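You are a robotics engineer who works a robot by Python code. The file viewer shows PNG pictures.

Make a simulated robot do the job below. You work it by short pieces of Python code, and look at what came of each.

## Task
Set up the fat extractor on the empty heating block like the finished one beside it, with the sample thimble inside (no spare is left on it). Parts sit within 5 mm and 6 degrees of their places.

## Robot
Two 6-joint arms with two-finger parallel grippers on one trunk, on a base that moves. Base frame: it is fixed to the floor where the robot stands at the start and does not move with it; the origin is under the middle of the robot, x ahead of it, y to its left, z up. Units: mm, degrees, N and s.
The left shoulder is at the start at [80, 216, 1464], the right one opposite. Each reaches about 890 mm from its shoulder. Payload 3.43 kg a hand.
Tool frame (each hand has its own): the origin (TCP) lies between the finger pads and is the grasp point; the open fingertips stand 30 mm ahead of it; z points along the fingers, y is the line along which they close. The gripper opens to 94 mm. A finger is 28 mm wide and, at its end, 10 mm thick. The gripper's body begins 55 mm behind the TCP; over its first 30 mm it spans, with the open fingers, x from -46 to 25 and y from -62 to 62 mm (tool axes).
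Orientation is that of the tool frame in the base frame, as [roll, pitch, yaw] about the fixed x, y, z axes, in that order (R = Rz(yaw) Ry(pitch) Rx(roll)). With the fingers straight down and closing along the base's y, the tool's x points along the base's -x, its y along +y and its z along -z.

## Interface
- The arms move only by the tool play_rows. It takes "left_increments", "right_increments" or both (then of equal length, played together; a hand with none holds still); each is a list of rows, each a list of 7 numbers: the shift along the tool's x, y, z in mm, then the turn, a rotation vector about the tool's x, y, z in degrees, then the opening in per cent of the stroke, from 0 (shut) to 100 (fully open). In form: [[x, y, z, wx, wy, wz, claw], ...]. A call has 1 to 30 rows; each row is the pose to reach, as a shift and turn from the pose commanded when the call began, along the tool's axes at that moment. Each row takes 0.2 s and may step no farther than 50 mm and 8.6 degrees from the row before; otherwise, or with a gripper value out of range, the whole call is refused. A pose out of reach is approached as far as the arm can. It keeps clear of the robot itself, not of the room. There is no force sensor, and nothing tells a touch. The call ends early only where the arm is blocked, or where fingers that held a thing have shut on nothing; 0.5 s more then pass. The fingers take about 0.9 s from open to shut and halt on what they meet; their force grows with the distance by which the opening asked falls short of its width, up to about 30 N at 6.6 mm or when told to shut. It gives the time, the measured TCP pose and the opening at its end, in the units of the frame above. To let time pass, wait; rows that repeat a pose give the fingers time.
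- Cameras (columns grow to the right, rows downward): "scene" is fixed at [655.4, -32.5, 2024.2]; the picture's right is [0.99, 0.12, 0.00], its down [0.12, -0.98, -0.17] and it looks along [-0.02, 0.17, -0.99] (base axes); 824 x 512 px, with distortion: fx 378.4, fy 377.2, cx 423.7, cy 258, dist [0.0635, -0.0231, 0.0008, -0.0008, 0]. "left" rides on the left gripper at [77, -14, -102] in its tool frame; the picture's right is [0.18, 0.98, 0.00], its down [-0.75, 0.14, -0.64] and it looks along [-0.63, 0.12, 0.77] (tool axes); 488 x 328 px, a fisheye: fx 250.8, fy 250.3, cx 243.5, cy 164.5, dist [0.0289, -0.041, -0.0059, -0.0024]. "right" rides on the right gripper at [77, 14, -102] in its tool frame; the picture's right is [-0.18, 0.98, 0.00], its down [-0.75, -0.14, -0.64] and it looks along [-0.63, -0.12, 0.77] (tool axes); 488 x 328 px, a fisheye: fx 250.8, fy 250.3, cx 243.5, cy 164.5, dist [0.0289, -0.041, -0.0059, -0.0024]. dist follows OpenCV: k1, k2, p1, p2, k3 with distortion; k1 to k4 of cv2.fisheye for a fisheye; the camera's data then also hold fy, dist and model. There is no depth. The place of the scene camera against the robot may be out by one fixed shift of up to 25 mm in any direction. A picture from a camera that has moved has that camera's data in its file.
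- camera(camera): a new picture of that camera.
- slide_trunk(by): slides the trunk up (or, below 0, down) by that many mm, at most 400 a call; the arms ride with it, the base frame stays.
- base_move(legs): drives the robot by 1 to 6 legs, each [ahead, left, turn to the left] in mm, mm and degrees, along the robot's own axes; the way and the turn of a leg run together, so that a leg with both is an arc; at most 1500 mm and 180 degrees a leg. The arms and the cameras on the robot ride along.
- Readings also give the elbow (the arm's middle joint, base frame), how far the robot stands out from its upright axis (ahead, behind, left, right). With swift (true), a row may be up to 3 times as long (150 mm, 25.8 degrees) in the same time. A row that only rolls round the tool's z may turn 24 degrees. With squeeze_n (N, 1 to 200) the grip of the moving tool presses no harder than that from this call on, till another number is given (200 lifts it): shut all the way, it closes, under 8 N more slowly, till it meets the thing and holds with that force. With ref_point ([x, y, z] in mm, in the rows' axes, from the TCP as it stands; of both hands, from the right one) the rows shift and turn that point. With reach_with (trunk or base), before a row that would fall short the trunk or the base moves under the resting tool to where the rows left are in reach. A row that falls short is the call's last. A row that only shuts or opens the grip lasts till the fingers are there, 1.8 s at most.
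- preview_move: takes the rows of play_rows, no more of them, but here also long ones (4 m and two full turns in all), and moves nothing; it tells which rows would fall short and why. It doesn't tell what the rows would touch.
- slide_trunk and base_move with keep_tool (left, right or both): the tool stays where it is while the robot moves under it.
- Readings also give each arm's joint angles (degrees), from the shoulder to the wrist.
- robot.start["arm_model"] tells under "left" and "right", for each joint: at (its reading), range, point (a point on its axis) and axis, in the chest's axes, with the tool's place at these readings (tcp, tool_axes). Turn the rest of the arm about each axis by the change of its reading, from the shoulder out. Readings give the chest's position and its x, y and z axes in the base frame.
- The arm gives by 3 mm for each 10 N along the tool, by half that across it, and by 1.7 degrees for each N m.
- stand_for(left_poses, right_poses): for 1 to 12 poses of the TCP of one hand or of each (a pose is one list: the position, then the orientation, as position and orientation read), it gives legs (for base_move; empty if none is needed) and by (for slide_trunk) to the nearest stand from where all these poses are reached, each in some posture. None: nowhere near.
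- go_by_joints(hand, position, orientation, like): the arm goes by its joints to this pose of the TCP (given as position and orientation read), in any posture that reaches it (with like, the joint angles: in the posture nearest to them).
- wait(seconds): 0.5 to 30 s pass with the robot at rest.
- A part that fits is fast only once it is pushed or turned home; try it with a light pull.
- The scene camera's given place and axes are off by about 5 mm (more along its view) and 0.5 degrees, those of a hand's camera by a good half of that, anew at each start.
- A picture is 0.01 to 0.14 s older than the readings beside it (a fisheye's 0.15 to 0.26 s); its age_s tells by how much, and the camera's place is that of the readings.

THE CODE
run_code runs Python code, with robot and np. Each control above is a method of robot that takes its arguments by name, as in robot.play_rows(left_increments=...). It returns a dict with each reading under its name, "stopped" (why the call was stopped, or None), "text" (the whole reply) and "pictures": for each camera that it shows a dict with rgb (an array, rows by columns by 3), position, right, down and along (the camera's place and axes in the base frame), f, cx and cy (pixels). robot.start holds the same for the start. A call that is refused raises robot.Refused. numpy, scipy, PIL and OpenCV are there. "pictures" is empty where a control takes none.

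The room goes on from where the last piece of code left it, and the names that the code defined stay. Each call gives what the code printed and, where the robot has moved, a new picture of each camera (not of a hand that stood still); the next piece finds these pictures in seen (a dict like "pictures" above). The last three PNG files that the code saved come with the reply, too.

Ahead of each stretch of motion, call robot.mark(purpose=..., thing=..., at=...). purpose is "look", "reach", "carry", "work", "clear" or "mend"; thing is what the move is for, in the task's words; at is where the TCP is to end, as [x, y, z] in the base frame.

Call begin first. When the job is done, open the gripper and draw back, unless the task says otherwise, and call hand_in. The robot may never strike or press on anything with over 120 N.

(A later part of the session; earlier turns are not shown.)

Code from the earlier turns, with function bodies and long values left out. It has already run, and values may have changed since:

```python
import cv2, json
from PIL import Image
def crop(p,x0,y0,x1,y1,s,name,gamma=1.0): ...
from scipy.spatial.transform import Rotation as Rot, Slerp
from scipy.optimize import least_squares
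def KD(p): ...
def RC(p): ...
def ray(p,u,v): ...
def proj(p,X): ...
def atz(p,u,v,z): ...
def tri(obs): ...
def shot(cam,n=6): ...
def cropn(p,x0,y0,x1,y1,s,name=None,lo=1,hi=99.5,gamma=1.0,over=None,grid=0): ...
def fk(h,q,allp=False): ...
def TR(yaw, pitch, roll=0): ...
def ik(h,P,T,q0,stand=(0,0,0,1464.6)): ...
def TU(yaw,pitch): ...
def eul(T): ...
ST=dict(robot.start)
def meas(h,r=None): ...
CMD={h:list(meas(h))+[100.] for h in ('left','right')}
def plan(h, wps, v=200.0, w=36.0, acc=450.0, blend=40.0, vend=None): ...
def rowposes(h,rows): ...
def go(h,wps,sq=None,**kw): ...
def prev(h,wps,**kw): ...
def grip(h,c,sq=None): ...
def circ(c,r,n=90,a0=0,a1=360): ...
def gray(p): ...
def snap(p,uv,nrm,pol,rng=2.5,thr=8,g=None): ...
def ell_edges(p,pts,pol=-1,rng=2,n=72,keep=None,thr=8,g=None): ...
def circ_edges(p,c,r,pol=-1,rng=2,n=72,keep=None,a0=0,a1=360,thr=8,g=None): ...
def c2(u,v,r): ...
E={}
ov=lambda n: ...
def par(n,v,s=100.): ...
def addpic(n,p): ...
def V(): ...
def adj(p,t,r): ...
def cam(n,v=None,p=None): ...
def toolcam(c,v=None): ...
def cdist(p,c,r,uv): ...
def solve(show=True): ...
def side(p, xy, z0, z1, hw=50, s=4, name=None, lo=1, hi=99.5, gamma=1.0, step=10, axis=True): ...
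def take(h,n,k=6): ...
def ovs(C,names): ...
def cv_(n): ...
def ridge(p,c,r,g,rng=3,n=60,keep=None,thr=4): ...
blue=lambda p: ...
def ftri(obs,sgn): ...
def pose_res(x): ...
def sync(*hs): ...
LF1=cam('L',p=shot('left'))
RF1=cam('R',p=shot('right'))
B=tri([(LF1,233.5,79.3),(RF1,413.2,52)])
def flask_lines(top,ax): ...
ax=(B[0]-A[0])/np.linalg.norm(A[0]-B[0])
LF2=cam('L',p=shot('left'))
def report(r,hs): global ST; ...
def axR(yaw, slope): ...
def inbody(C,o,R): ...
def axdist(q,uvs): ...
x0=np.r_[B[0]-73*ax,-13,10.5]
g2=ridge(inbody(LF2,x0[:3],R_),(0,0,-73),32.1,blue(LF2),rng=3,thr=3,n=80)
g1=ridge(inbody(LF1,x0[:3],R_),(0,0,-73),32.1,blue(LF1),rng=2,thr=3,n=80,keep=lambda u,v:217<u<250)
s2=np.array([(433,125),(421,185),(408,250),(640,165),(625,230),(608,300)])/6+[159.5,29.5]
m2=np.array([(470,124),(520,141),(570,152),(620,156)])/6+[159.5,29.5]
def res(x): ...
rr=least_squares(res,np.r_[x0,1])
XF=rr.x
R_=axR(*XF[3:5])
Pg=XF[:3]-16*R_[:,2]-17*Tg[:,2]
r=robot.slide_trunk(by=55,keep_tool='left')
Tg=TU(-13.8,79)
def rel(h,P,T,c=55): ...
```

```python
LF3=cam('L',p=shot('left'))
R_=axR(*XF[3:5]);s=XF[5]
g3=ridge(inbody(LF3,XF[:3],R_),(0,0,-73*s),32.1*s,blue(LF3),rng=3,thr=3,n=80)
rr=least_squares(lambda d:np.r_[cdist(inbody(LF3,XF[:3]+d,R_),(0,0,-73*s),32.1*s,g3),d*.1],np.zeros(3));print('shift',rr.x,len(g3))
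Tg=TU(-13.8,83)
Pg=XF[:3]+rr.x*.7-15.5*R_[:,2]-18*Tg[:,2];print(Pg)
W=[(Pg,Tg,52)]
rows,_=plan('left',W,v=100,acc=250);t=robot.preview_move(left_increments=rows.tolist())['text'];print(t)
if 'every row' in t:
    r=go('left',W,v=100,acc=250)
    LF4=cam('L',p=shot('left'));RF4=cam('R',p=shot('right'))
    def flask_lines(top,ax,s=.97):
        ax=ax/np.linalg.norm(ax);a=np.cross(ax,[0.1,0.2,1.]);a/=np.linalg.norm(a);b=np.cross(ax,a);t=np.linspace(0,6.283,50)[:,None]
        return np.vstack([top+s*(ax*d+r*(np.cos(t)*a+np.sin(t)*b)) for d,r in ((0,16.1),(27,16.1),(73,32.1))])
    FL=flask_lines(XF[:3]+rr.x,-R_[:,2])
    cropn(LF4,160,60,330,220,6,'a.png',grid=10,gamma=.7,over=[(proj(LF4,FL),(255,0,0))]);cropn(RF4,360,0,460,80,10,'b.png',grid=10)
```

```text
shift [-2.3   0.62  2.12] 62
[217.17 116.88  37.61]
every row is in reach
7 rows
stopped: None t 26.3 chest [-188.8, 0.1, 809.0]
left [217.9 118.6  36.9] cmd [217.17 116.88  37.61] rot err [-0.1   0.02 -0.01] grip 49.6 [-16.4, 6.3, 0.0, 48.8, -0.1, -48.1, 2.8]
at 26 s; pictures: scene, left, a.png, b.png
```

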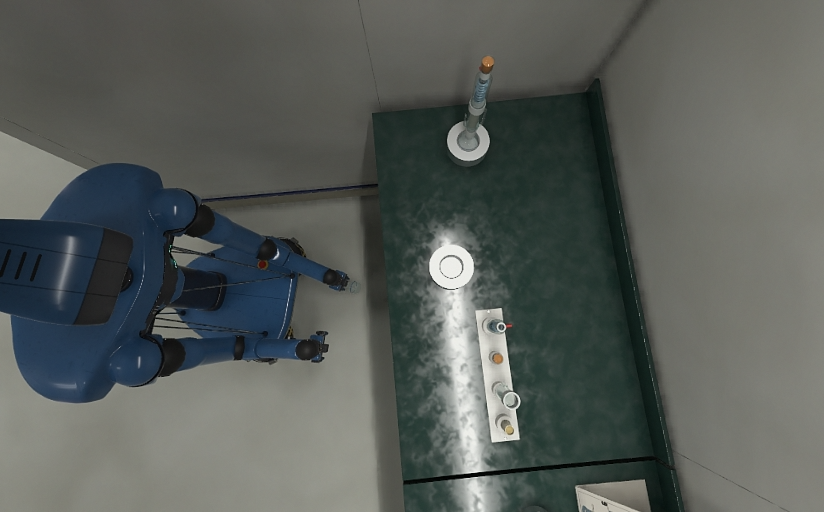

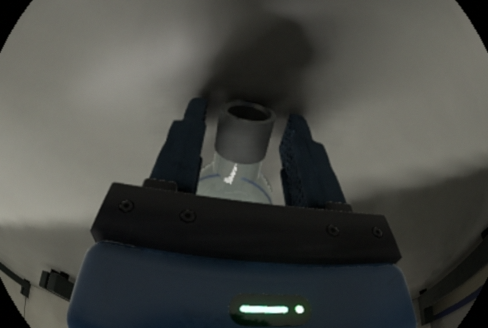

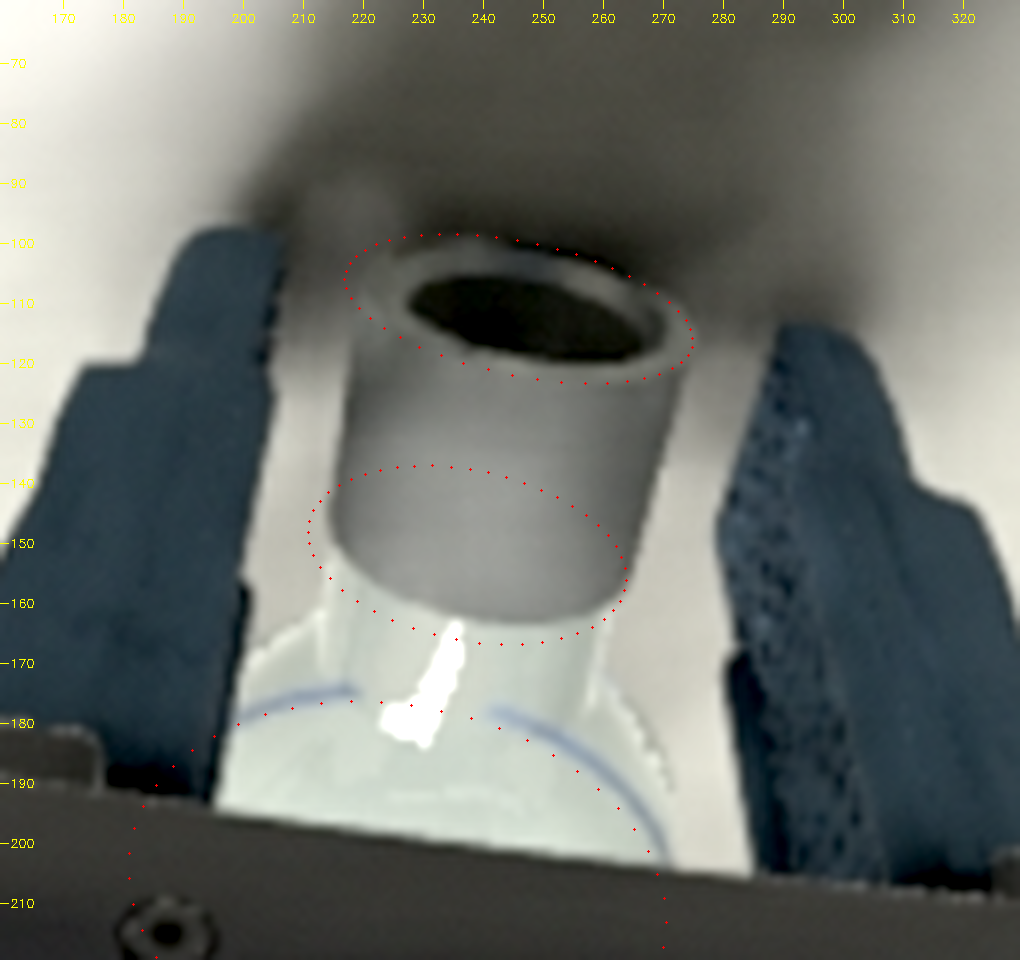

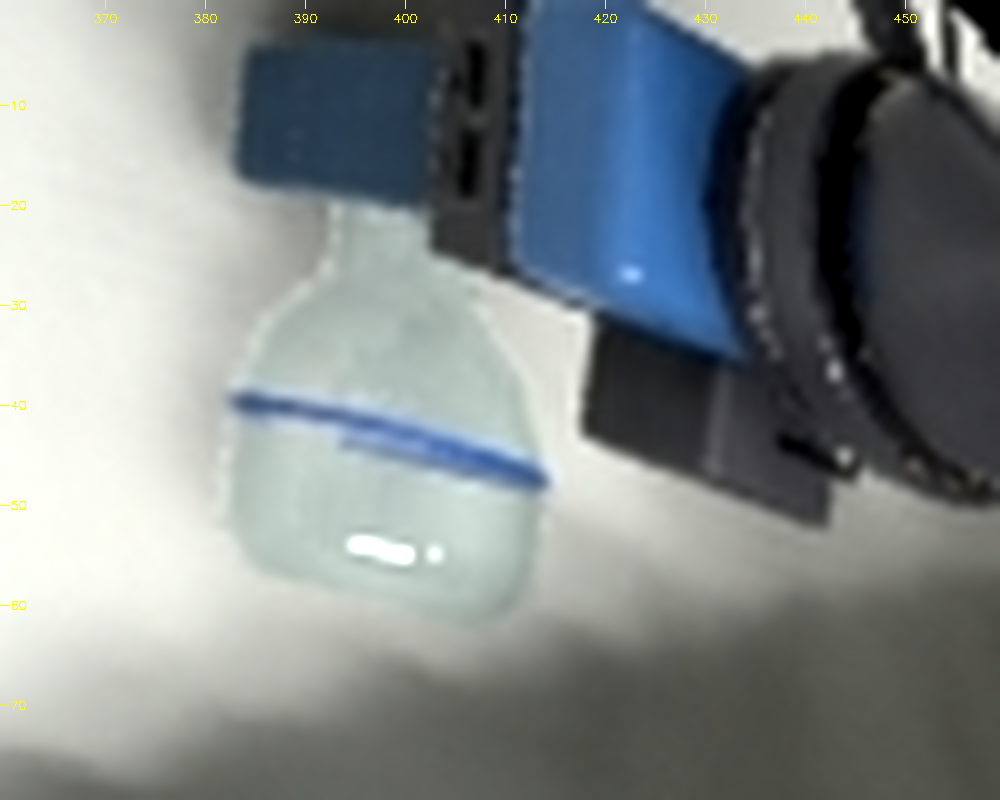

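```python
r=robot.play_rows(left_increments=[[0,0,1.8,0,0,0,46],[0,0,1.8,0,0,0,0]])
CMD['left'][0]=CMD['left'][0]+1.8*CMD['left'][1][:,2];CMD['left'][2]=0.;report(r,['left'])
import time
time.sleep(1.0)
LF5=cam('L',p=shot('left'));RF5=cam('R',p=shot('right'))
cropn(LF5,160,60,330,220,6,'a.png',grid=10,gamma=.7);cropn(RF5,360,0,460,80,10,'b.png',grid=10)
```

```text
stopped: None t 27.5 chest [-188.8, 0.2, 809.0]
left [218.5 117.4  35.2] cmd [217.38 116.82  35.82] rot err [-0.19  0.05 -0.12] grip 31.1 [-16.5, 6.7, 0.0, 47.8, -0.1, -47.5, 2.9]
at 28 s; pictures: scene, left, a.png, b.png
```

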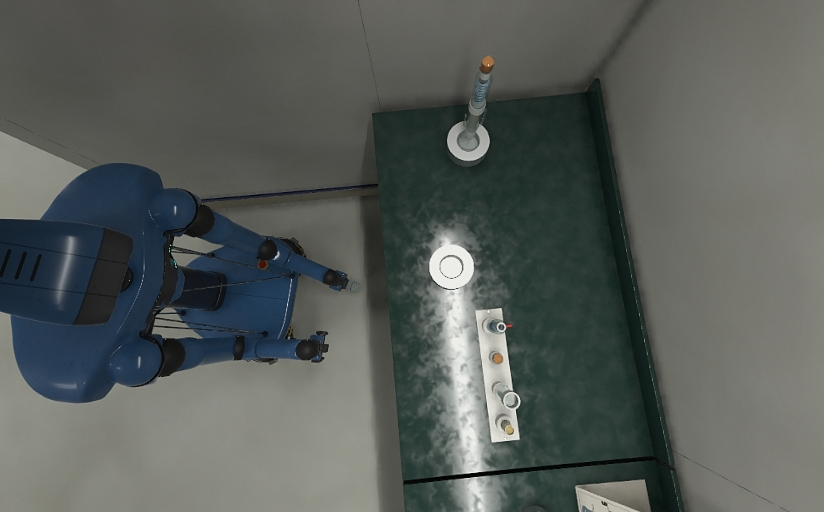

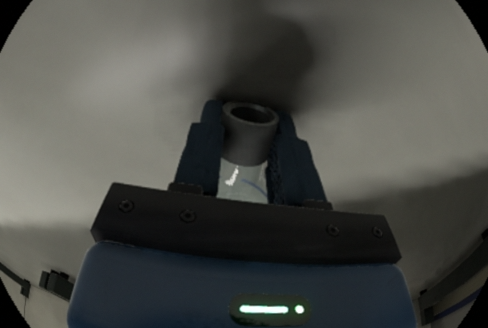

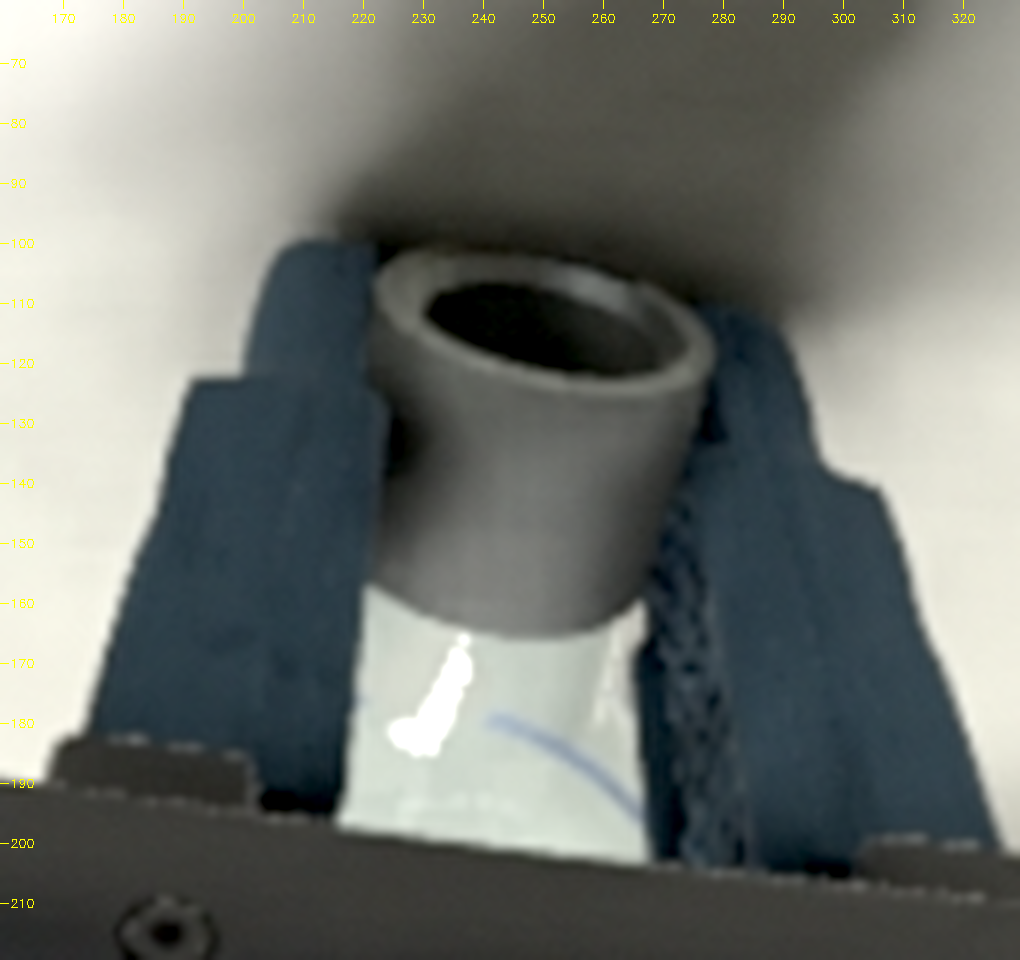

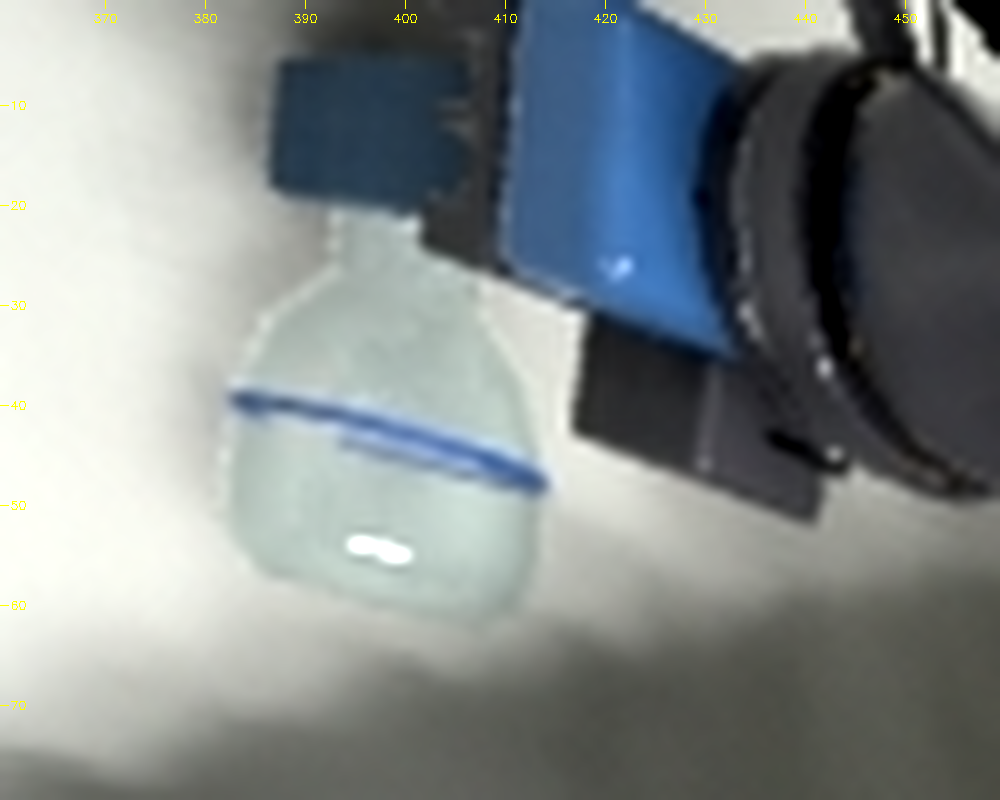

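```python
robot.mark(purpose='mend',thing='flask',at=[219,116,50])
r=go('left',[(CMD['left'][0]+[2,0,14],None,None)],v=40,acc=100)
LF6=cam('L',p=shot('left'))
r=robot.wait(seconds=2);report(r,['left'])
LF7=cam('L',p=shot('left'));RF7=cam('R',p=shot('right'))
Image.fromarray(np.hstack([cropn(p,205,85,295,210,6,grid=10,gamma=.7) for p in (LF5,LF6,LF7)])).save('a.png');cropn(RF7,360,0,460,80,10,'b.png',grid=10)
def shiftof(a,b,x0,y0,x1,y1):
    A=gray(a)[y0:y1,x0:x1];Bq=gray(b)[y0:y1,x0:x1];M=np.eye(2,3,dtype=np.float32)
    cc,M=cv2.findTransformECC(A,Bq,M,cv2.MOTION_TRANSLATION,(3,100,1e-5));return round(cc,3),M[:,2]
print(shiftof(LF5,LF6,226,103,274,128),shiftof(LF6,LF7,226,103,274,128),shiftof(LF5,LF6,226,150,262,172),shiftof(LF6,LF7,226,150,262,172))
```

```text
4 rows
stopped: None t 28.8 chest [-188.8, 0.2, 809.0]
left [218.3 116.9  49.5] cmd [219.38 116.82  49.82] rot err [-0.1   0.02 -0.11] grip 31.1 [-16.6, 4.6, 0.0, 53.8, -0.1, -51.4, 3.0]
stopped: None t 30.8 chest [-188.8, 0.2, 809.0]
left [218.3 116.9  49.5] cmd [219.38 116.82  49.82] rot err [-0.1   0.02 -0.11] grip 31.1 [-16.6, 4.6, 0.0, 53.7, -0.1, -51.4, 3.0]
(0.826, array([0.43, 0.5 ], dtype=float32)) (0.996, array([-0.08,  0.02], dtype=float32)) (0.996, array([0.09, 0.02], dtype=float32)) (1.0, array([-0.03, -0.02], dtype=float32))
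at 31 s; pictures: scene, left, a.png, b.png
```

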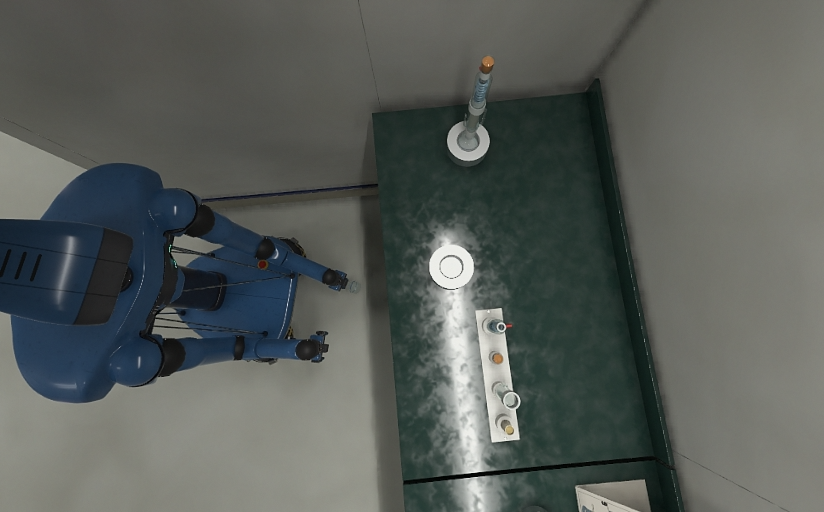

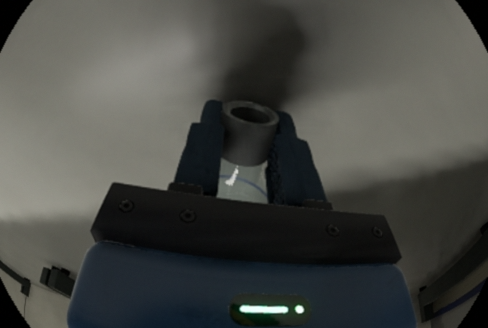

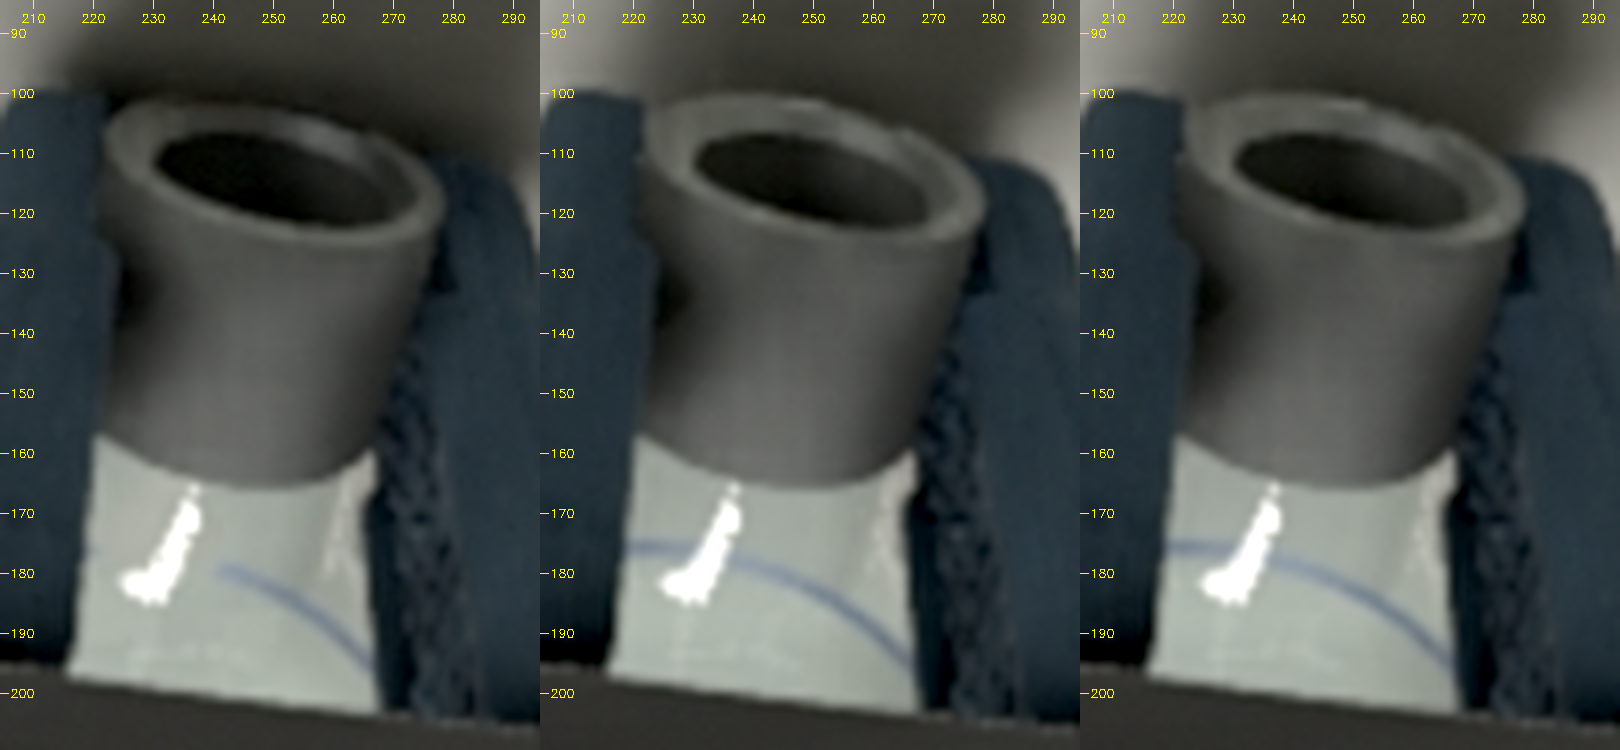

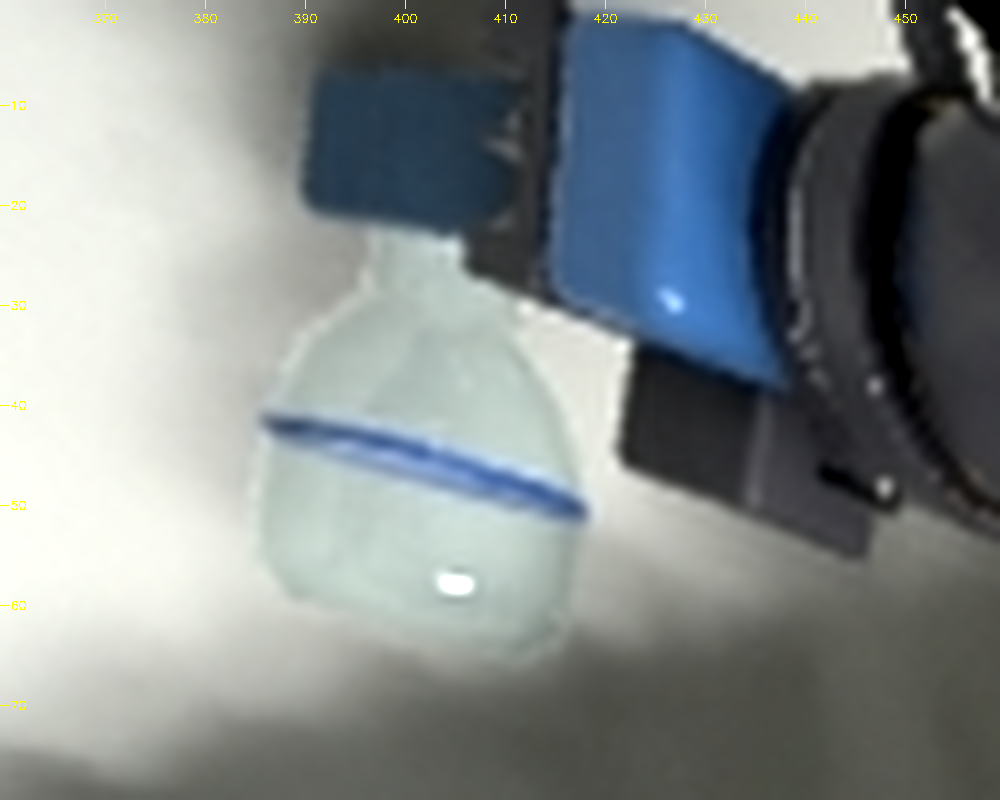

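```python
def tcam(c,p): return {**toolcam(c),'rgb':p['rgb']}
def Rz_(z,xh=(0,1,0)):
    z=np.array(z,float);z/=np.linalg.norm(z);y=np.array(xh,float)-z*np.dot(xh,z);y/=np.linalg.norm(y);return np.c_[np.cross(y,z),y,z]
Q=tcam('L',LF7)
rim=ell_edges(Q,np.array([(1184,137),(1215,103),(1300,93),(1400,115),(1490,160),(1524,205),(1500,236),(1420,246),(1320,227),(1230,185)])/6+[204.5-180,84.5],pol=-1,thr=2,rng=1.5,keep=lambda u,v:u>228)
band=np.array([(1180,436),(1220,462),(1280,483),(1340,489),(1400,479),(1440,457)])/6+[24.5,84.5]
ring=np.array([(1175,548),(1210,548),(1300,566),(1350,585),(1400,617),(1445,663)])/6+[24.5,84.5]
def res(x):
    q=inbody(Q,x[:3],Rz_([1,x[3],x[4]]))
    return np.r_[cdist(q,(0,0,0),15.55,rim)*.4,cdist(q,(0,0,-x[5]),15.55,band),cdist(q,(0,0,-x[6]),31.1,ring),(x[5]-26)*.3,(x[6]-70.8)*.3,(x[4]-np.tan(np.radians(4.9)))*15,x[1]*.5]
rr=least_squares(res,[14,0,21,0,.085,26,70.8]);print(rr.x,rr.fun.std(),np.degrees(rr.x[3:5]))
FO,FA=rr.x[:3],Rz_([1,rr.x[3],rr.x[4]])[:,2]
Tup=TR(-45,-np.degrees(np.arctan(rr.x[4])));print('axis',Tup@FA)
st=(-188.8,0,0,809)
q0=np.array(ST['left_joint angles']);Pend=np.array([300,140,440.]);q1,e=ik('left',Pend,Tup,[10,0,0,90,90,-55,90],st);print(q1,e)
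Pa=np.array([232,116,150.]);qa,_=ik('left',Pa,Tg,q0,st)
W=[(Pa,Tg,None)]
for t in np.linspace(0,1,7)[1:]:
    P,T=fk('left',qa+(q1-qa)*t);W.append((P+[st[0],0,st[3]],T,None));print(W[-1][0],T@FA,np.degrees(Rot.from_matrix(Tg.T@T).magnitude()).round())
prev('left',W,v=140,w=36,acc=250)
```

```text
[15.02  0.02 18.29  0.01  0.07 25.2  70.64] 0.15800024766864929 [0.64 4.15]
axis [-0.01 -0.01  1.  ]
[ 14.61 -13.03   0.   105.62  93.27 -59.53  90.59] 2.2543963996926872e-13
[237.14  94.61 170.05] [-0.97 -0.19 -0.17] 29.0
[249.69  78.91 205.07] [-0.83 -0.56  0.02] 57.0
[266.51  73.59 252.98] [-0.6  -0.74  0.32] 85.0
[283.42  81.65 310.68] [-0.34 -0.68  0.65] 111.0
[295.93 104.1  374.4 ] [-0.13 -0.41  0.9 ] 137.0
[300. 140. 440.] [-0.01 -0.01  1.  ] 160.0
29 every row is in reach
at 31 s; pictures: scene
```

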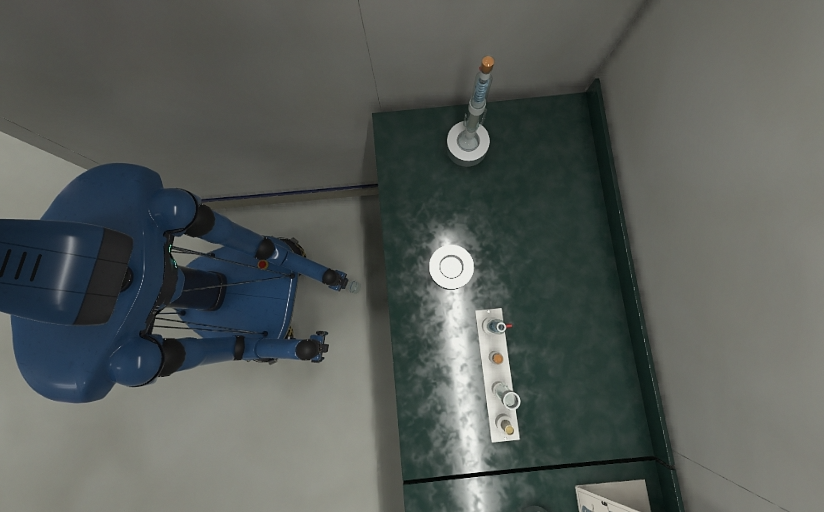

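```python
robot.mark(purpose='mend',thing='flask',at=[300,140,440])
r=go('left',W,v=140,w=36,acc=250)
LF8=cam('L',p=shot('left'))
Image.fromarray(np.hstack([cropn(p,205,85,295,210,6,grid=10,gamma=.7) for p in (LF7,LF8)])).save('a.png')
```

```text
29 rows
stopped: None t 37.0 chest [-188.8, 0.2, 809.0]
left [300.3 138.9 439.9] cmd [300. 140. 440.] rot err [-0.13 -0.1  -0.1 ] grip 31.1 [14.7, -12.9, 0.0, 105.5, 93.3, -59.6, 90.6]
at 37 s; pictures: scene, left, a.png
```

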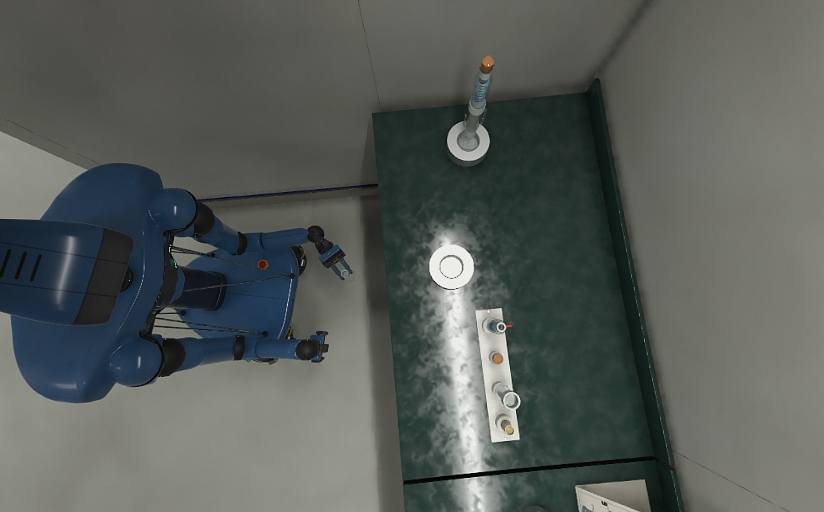

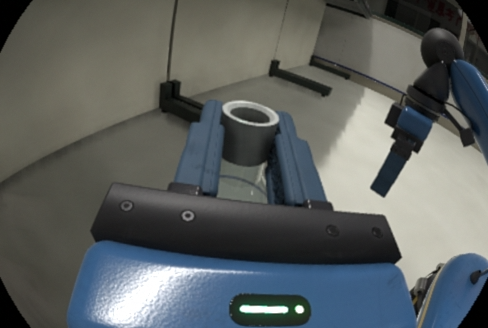

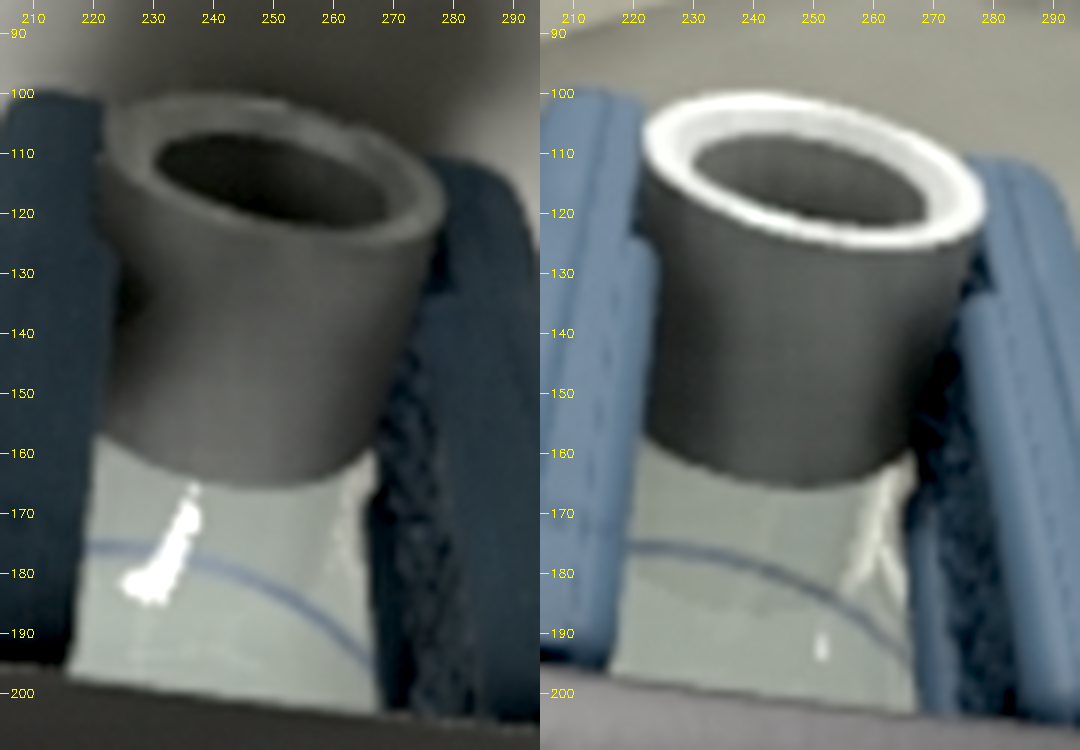

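```python
robot.mark(purpose='mend',thing='flask',at=[300,140,1045])
r=robot.slide_trunk(by=400);report(r,['left'])
if not r['bad']:
    r=robot.slide_trunk(by=205);report(r,['left','right'])
if not r['bad'] and r['right_position'][2]>930 and r['left_grip_width']>30:
    robot.mark(purpose='carry',thing='flask',at=[712,153,955])
    r=robot.base_move(legs=[[365,0,0]]);report(r,['left','right']);print(r['robot x, y, heading'])
sync('left','right')
L5=take('left','L5');R2=take('right','R2');S4=shot('scene',4)
cropn(L5,0,0,488,328,3,'a.png',gamma=.8,grid=20,over=ovs(cam('L5'),['blk','hole','con','ext']))
cropn(R2,0,0,488,328,3,'b.png',gamma=.8,grid=20,over=ovs(cam('R2'),['blk','hole','con','ext']))
```

```text
stopped: None t 42.1 chest [-189.6, -0.3, 1209.4]
left [301.1 138.2 838.6] cmd [300. 140. 440.] rot err [ 0.06 -0.   -0.2 ] grip 31.1 [14.7, -12.9, 0.0, 105.3, 93.3, -59.6, 90.4]
stopped: None t 45.1 chest [-189.0, -0.3, 1414.0]
left [ 300.2  138.5 1042.9] cmd [300. 140. 440.] rot err [ 0.06 -0.01 -0.3 ] grip 31.1 [14.7, -12.8, 0.0, 105.2, 93.4, -59.6, 90.2]
right [ 234.7 -180.7  948.9] cmd [ 234.9 -180.7  342.4] rot err [0.  0.1 0. ] grip 94.0 [-6.0, 0.9, 0.0, 114.2, 0.0, -115.0, 6.0]
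stopped: None t 48.8 chest [183.5, -2.4, 1413.8]
left [ 674.1  135.6 1044. ] cmd [300. 140. 440.] rot err [ 0.11 -0.05 -0.5 ] grip 31.1 [14.7, -12.9, 0.0, 105.4, 93.3, -59.6, 90.4]
right [ 606.2 -184.8  949.2] cmd [ 234.9 -180.7  342.4] rot err [ 0.1 -0.  -0.3] grip 94.0 [-6.0, 0.9, 0.0, 114.2, 0.0, -115.1, 6.0]
[185.7, -2.7, -0.3]
at 49 s; pictures: scene, right, left, a.png, b.png
```

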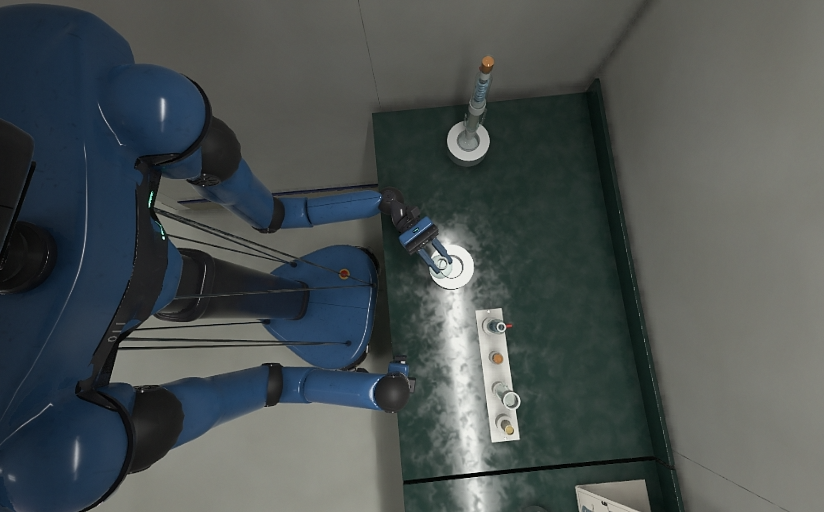

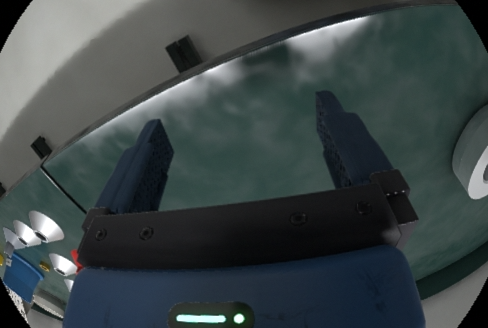

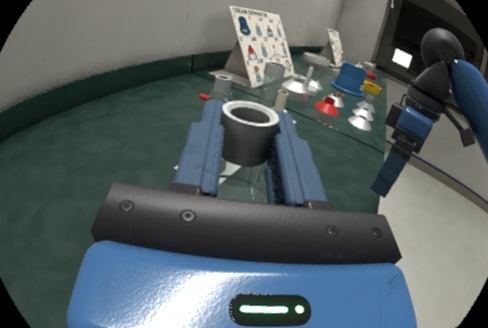

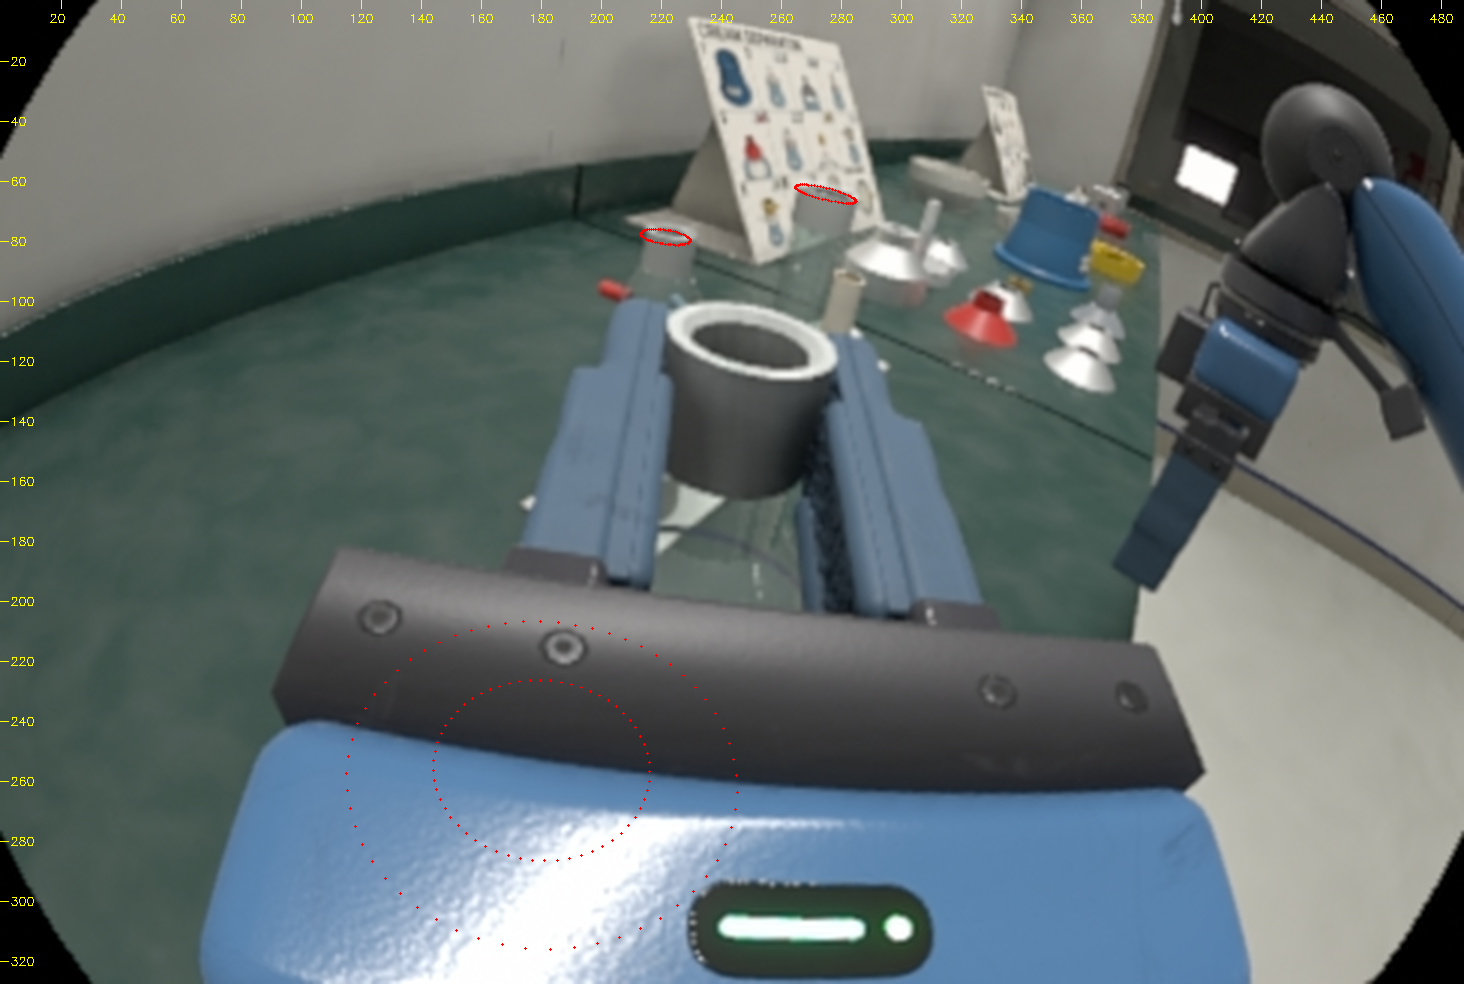

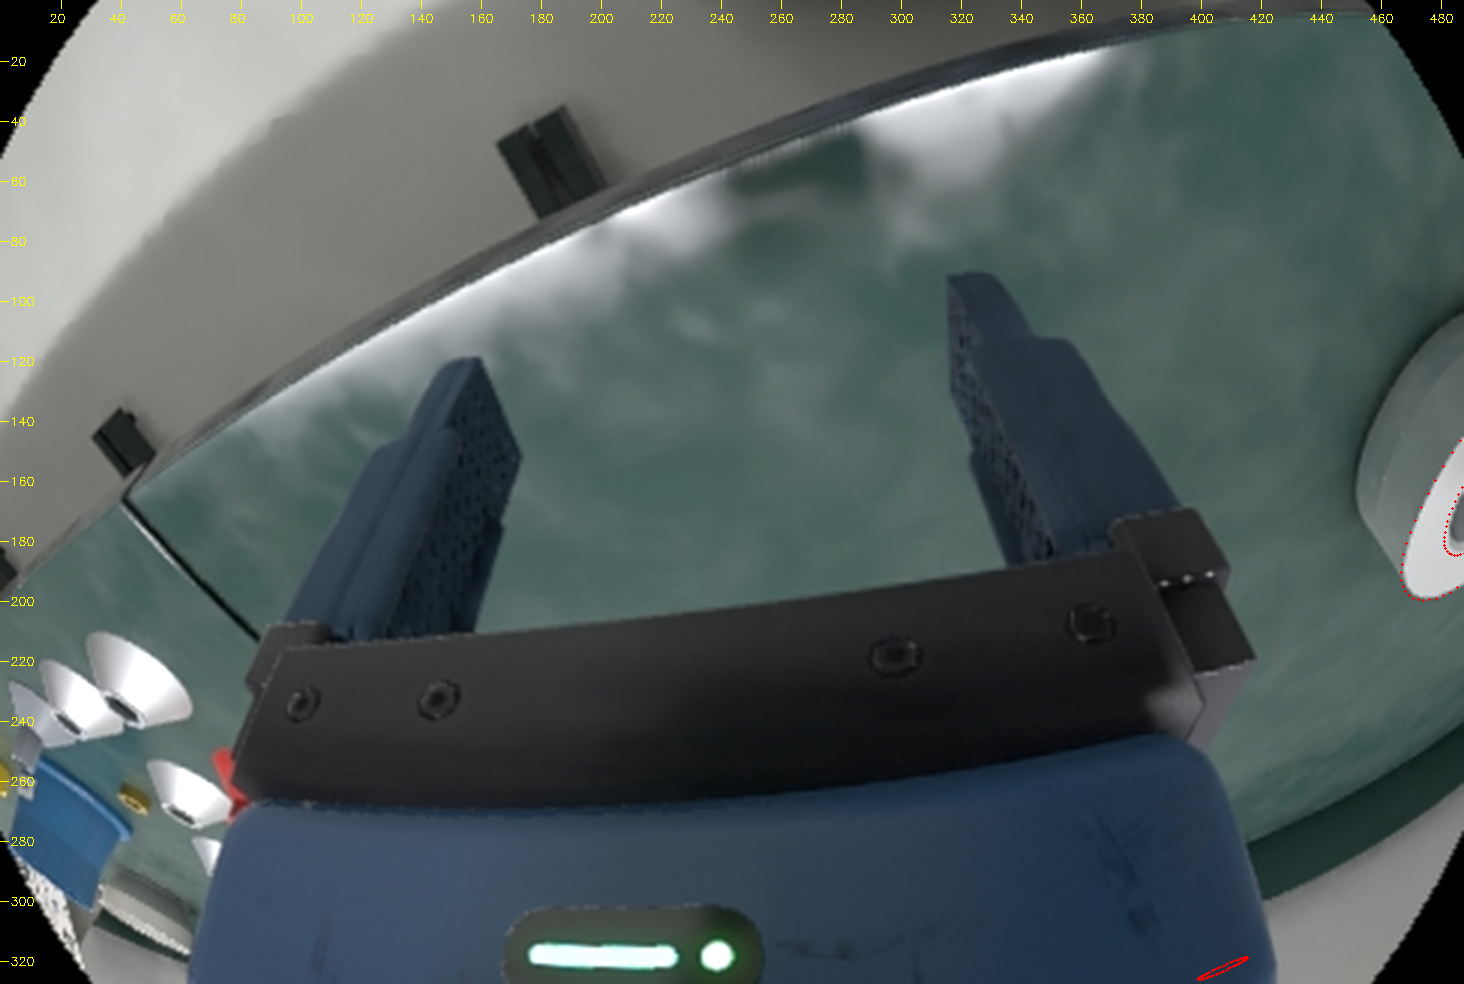

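```python
C=cam('L3');E['L3','blk']=circ_edges(C,*cv_('blk'),rng=3,keep=lambda u,v:not(u>205 and v>98));E['L3','blk2']=circ_edges(C,*cv_('blk2'),rng=3,keep=lambda u,v:not(432<u<470 and v>138))
E['R2','blk']=circ_edges(cam('R2'),*cv_('blk'),rng=2.5,keep=lambda u,v:u<484)
solve()
v=V();P,T=meas('left');top=P+T@FO;C=cam('S0',p=S4);print(top,proj(C,top))
tips=[P+T@np.array([x,y,z]) for x in (13,) for y in (-15.5,15.5,-25,25) for z in (30,0)]
cropn(S4,415,235,480,295,16,'a.png',grid=5,gamma=1.6,over=[(proj(C,circ(top,15.6)),(255,0,0)),(proj(C,tips),(0,255,0))]+ovs(C,['blk']))
cropn(S4,415,235,480,295,16,'b.png',grid=5,gamma=2.2)
```

```text
S0 blk 53 0.01 0.16 | S0 hole 39 0.0 0.2 | S0 blk2 56 -0.04 0.1 | S0 fl 72 0.04 0.1 | S0 ext 67 -0.0 0.11 | S0 con 72 -0.0 0.07 | R0 blk 72 0.06 0.15 | L1 blk 48 -0.01 0.12 | L1 blk2 58 0.04 0.11 | L1 fl 72 0.1 0.16 | L2 fl 70 -0.06 0.35 | L2 blk 26 -0.03 0.12 | L2 blk2 56 -0.01 0.1 | L1 ring 24 -0.06 0.05 | L2 ring 26 0.03 0.08 | L3 blk 62 -0.01 0.1 | L3 blk2 57 -0.01 0.09 | R2 blk 26 -0.03 0.08 | S0 k1x [-0.14  0.14] | L0 k1x [0.47 0.31] | L1 k1x [0.04 0.11] | L0 ex [-0.09 -0.02] | S0 tx [-0.02  0.02] | L0 tx [0.13 0.04] | L2 k1x [-0.22 -0.33] | L2 cx [0.1  0.03] | L tips [ 0.27 -0.15 -0.33 -0.08 -0.12  0.21] | R tips [ 0.09  0.45 -0.16 -0.3   0.21 -0.29] | 
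St0=7.10, Sr0=-0.42, St1=-6.37, Sr1=0.09, St2=22.23, Sr2=0.69, Sb=0.15, Lt0=-1.97, Lr0=-0.01, Lt1=-0.03, Lr1=0.22, Lt2=-1.20, Lr2=0.03, Lb=0.17, Rt0=2.94, Rr0=-0.09, Rt1=0.01, Rr1=0.05, Rt2=2.57, Rr2=0.11, Rb=0.24, bx=723.9±1.3, by=140.6±0.7, bz=896.0±0.9, br=65.7±0.3, hr=36.2±0.4, mx=736.6±1.7, my=540.0±1.6, fx=581.4±1.0, fy=251.4±0.5, fz=949.9±0.9, fr=16.0±0.1, fri=12.0±100.0, ex=898.0±2.7, ey=-194.8±2.0, ez=1013.2±2.8, er=20.8±0.3, cx=860.7±2.0, cy=-19.1±1.4, cz=1008.5±1.4, cr=11.8±0.3, k1x=887.7±3.3, k1y=-340.4±3.1, kz=850.1±2.1, tx=916.8±3.4, ty=-282.7±2.8, tz=927.8±3.8, fw=12.9±0.3, ft=29.7±0.7, gz=877.4±1.1, gr=32.0±0.2
[ 686.1   123.32 1060.29] [[439.98 262.17]]
at 49 s; pictures: a.png, b.png
```

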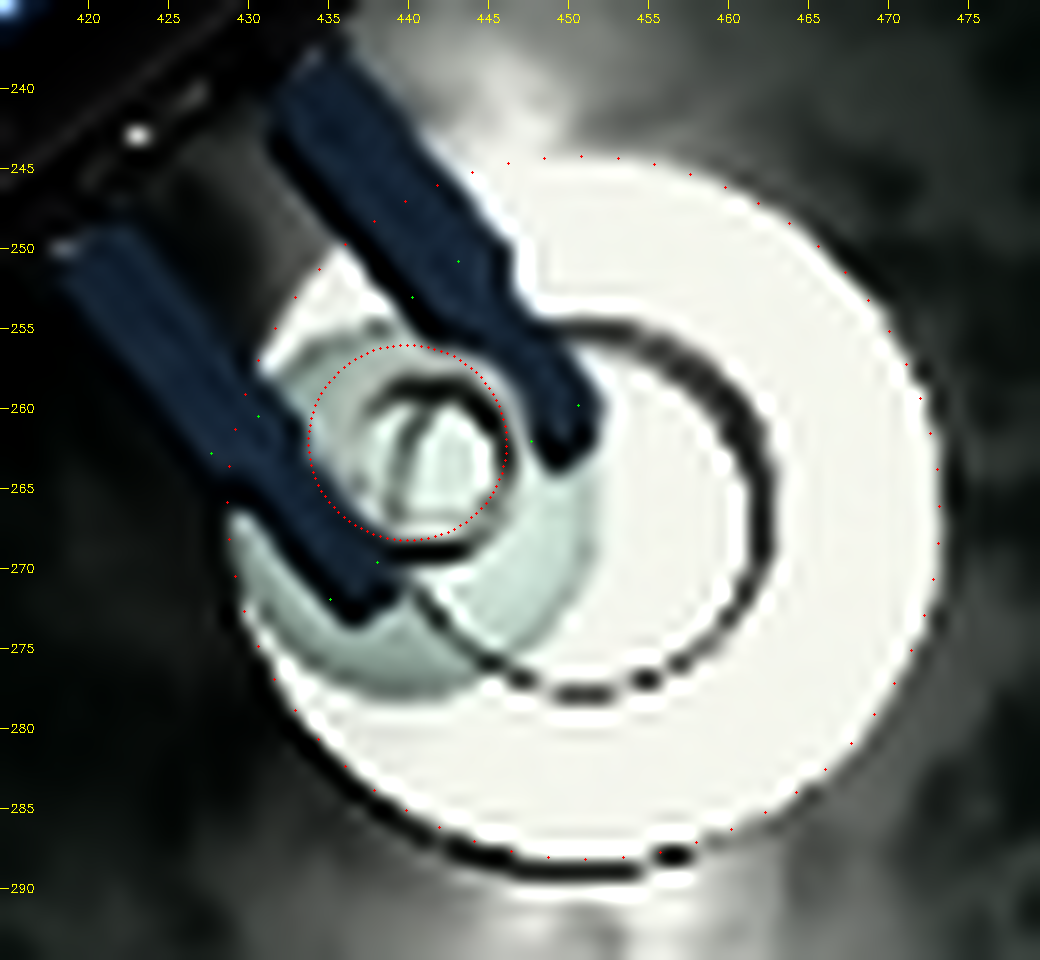

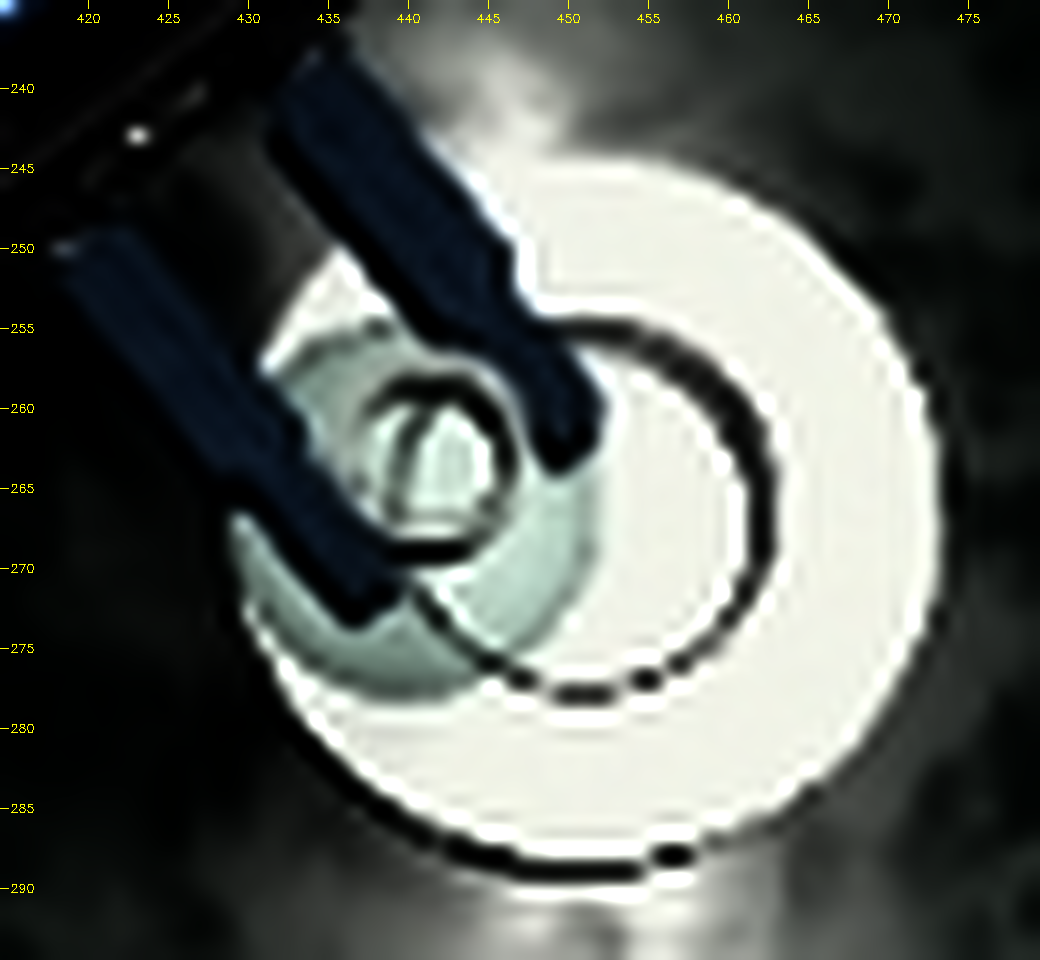

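```python
a=atz(C,441.2,263.3,1060);b=atz(C,440.25,266.4,982);print(a,b)
d=np.array([v['bx'],v['by']])-(a[:2]+b[:2])/2;print(d)
P0=CMD['left'][0];Ph=np.r_[P0[:2]+d,985.]
robot.mark(purpose='carry',thing='flask',at=[float(Ph[0]),float(Ph[1]),955])
r=go('left',[(np.r_[Ph[:2],1025],None,None),(Ph,None,None)],v=90,acc=200,blend=25)
S5=shot('scene',6);C=cam('S0',p=S5);L6=take('left','L6');R3=take('right','R3')
cropn(S5,425,240,480,295,16,'a.png',grid=5,gamma=1.8,over=[(proj(C,circ((v['bx'],v['by'],1001.5),r_)),(255,0,0)) for r_ in (15.6,10.5)]+[(proj(C,circ((v['bx'],v['by'],925),31.5)),(0,0,255))]+ovs(C,['blk']))
cropn(L6,0,0,488,328,3,'b.png',gamma=.8,grid=20,over=ovs(cam('L6'),['blk','hole','con','ext']))
```

```text
[ 689.45  120.82 1060.  ] [690.09 123.81 982.  ]
[34.1  18.29]
7 rows
stopped: None t 50.5 chest [184.5, -1.1, 1413.0]
left [709.7 152.8 984.6] cmd [708.2  153.89 985.  ] rot err [-0.07 -0.07  0.2 ] grip 31.1 [16.4, -5.4, 0.0, 87.7, 98.8, -62.4, 79.0]
at 51 s; pictures: scene, left, a.png, b.png
```

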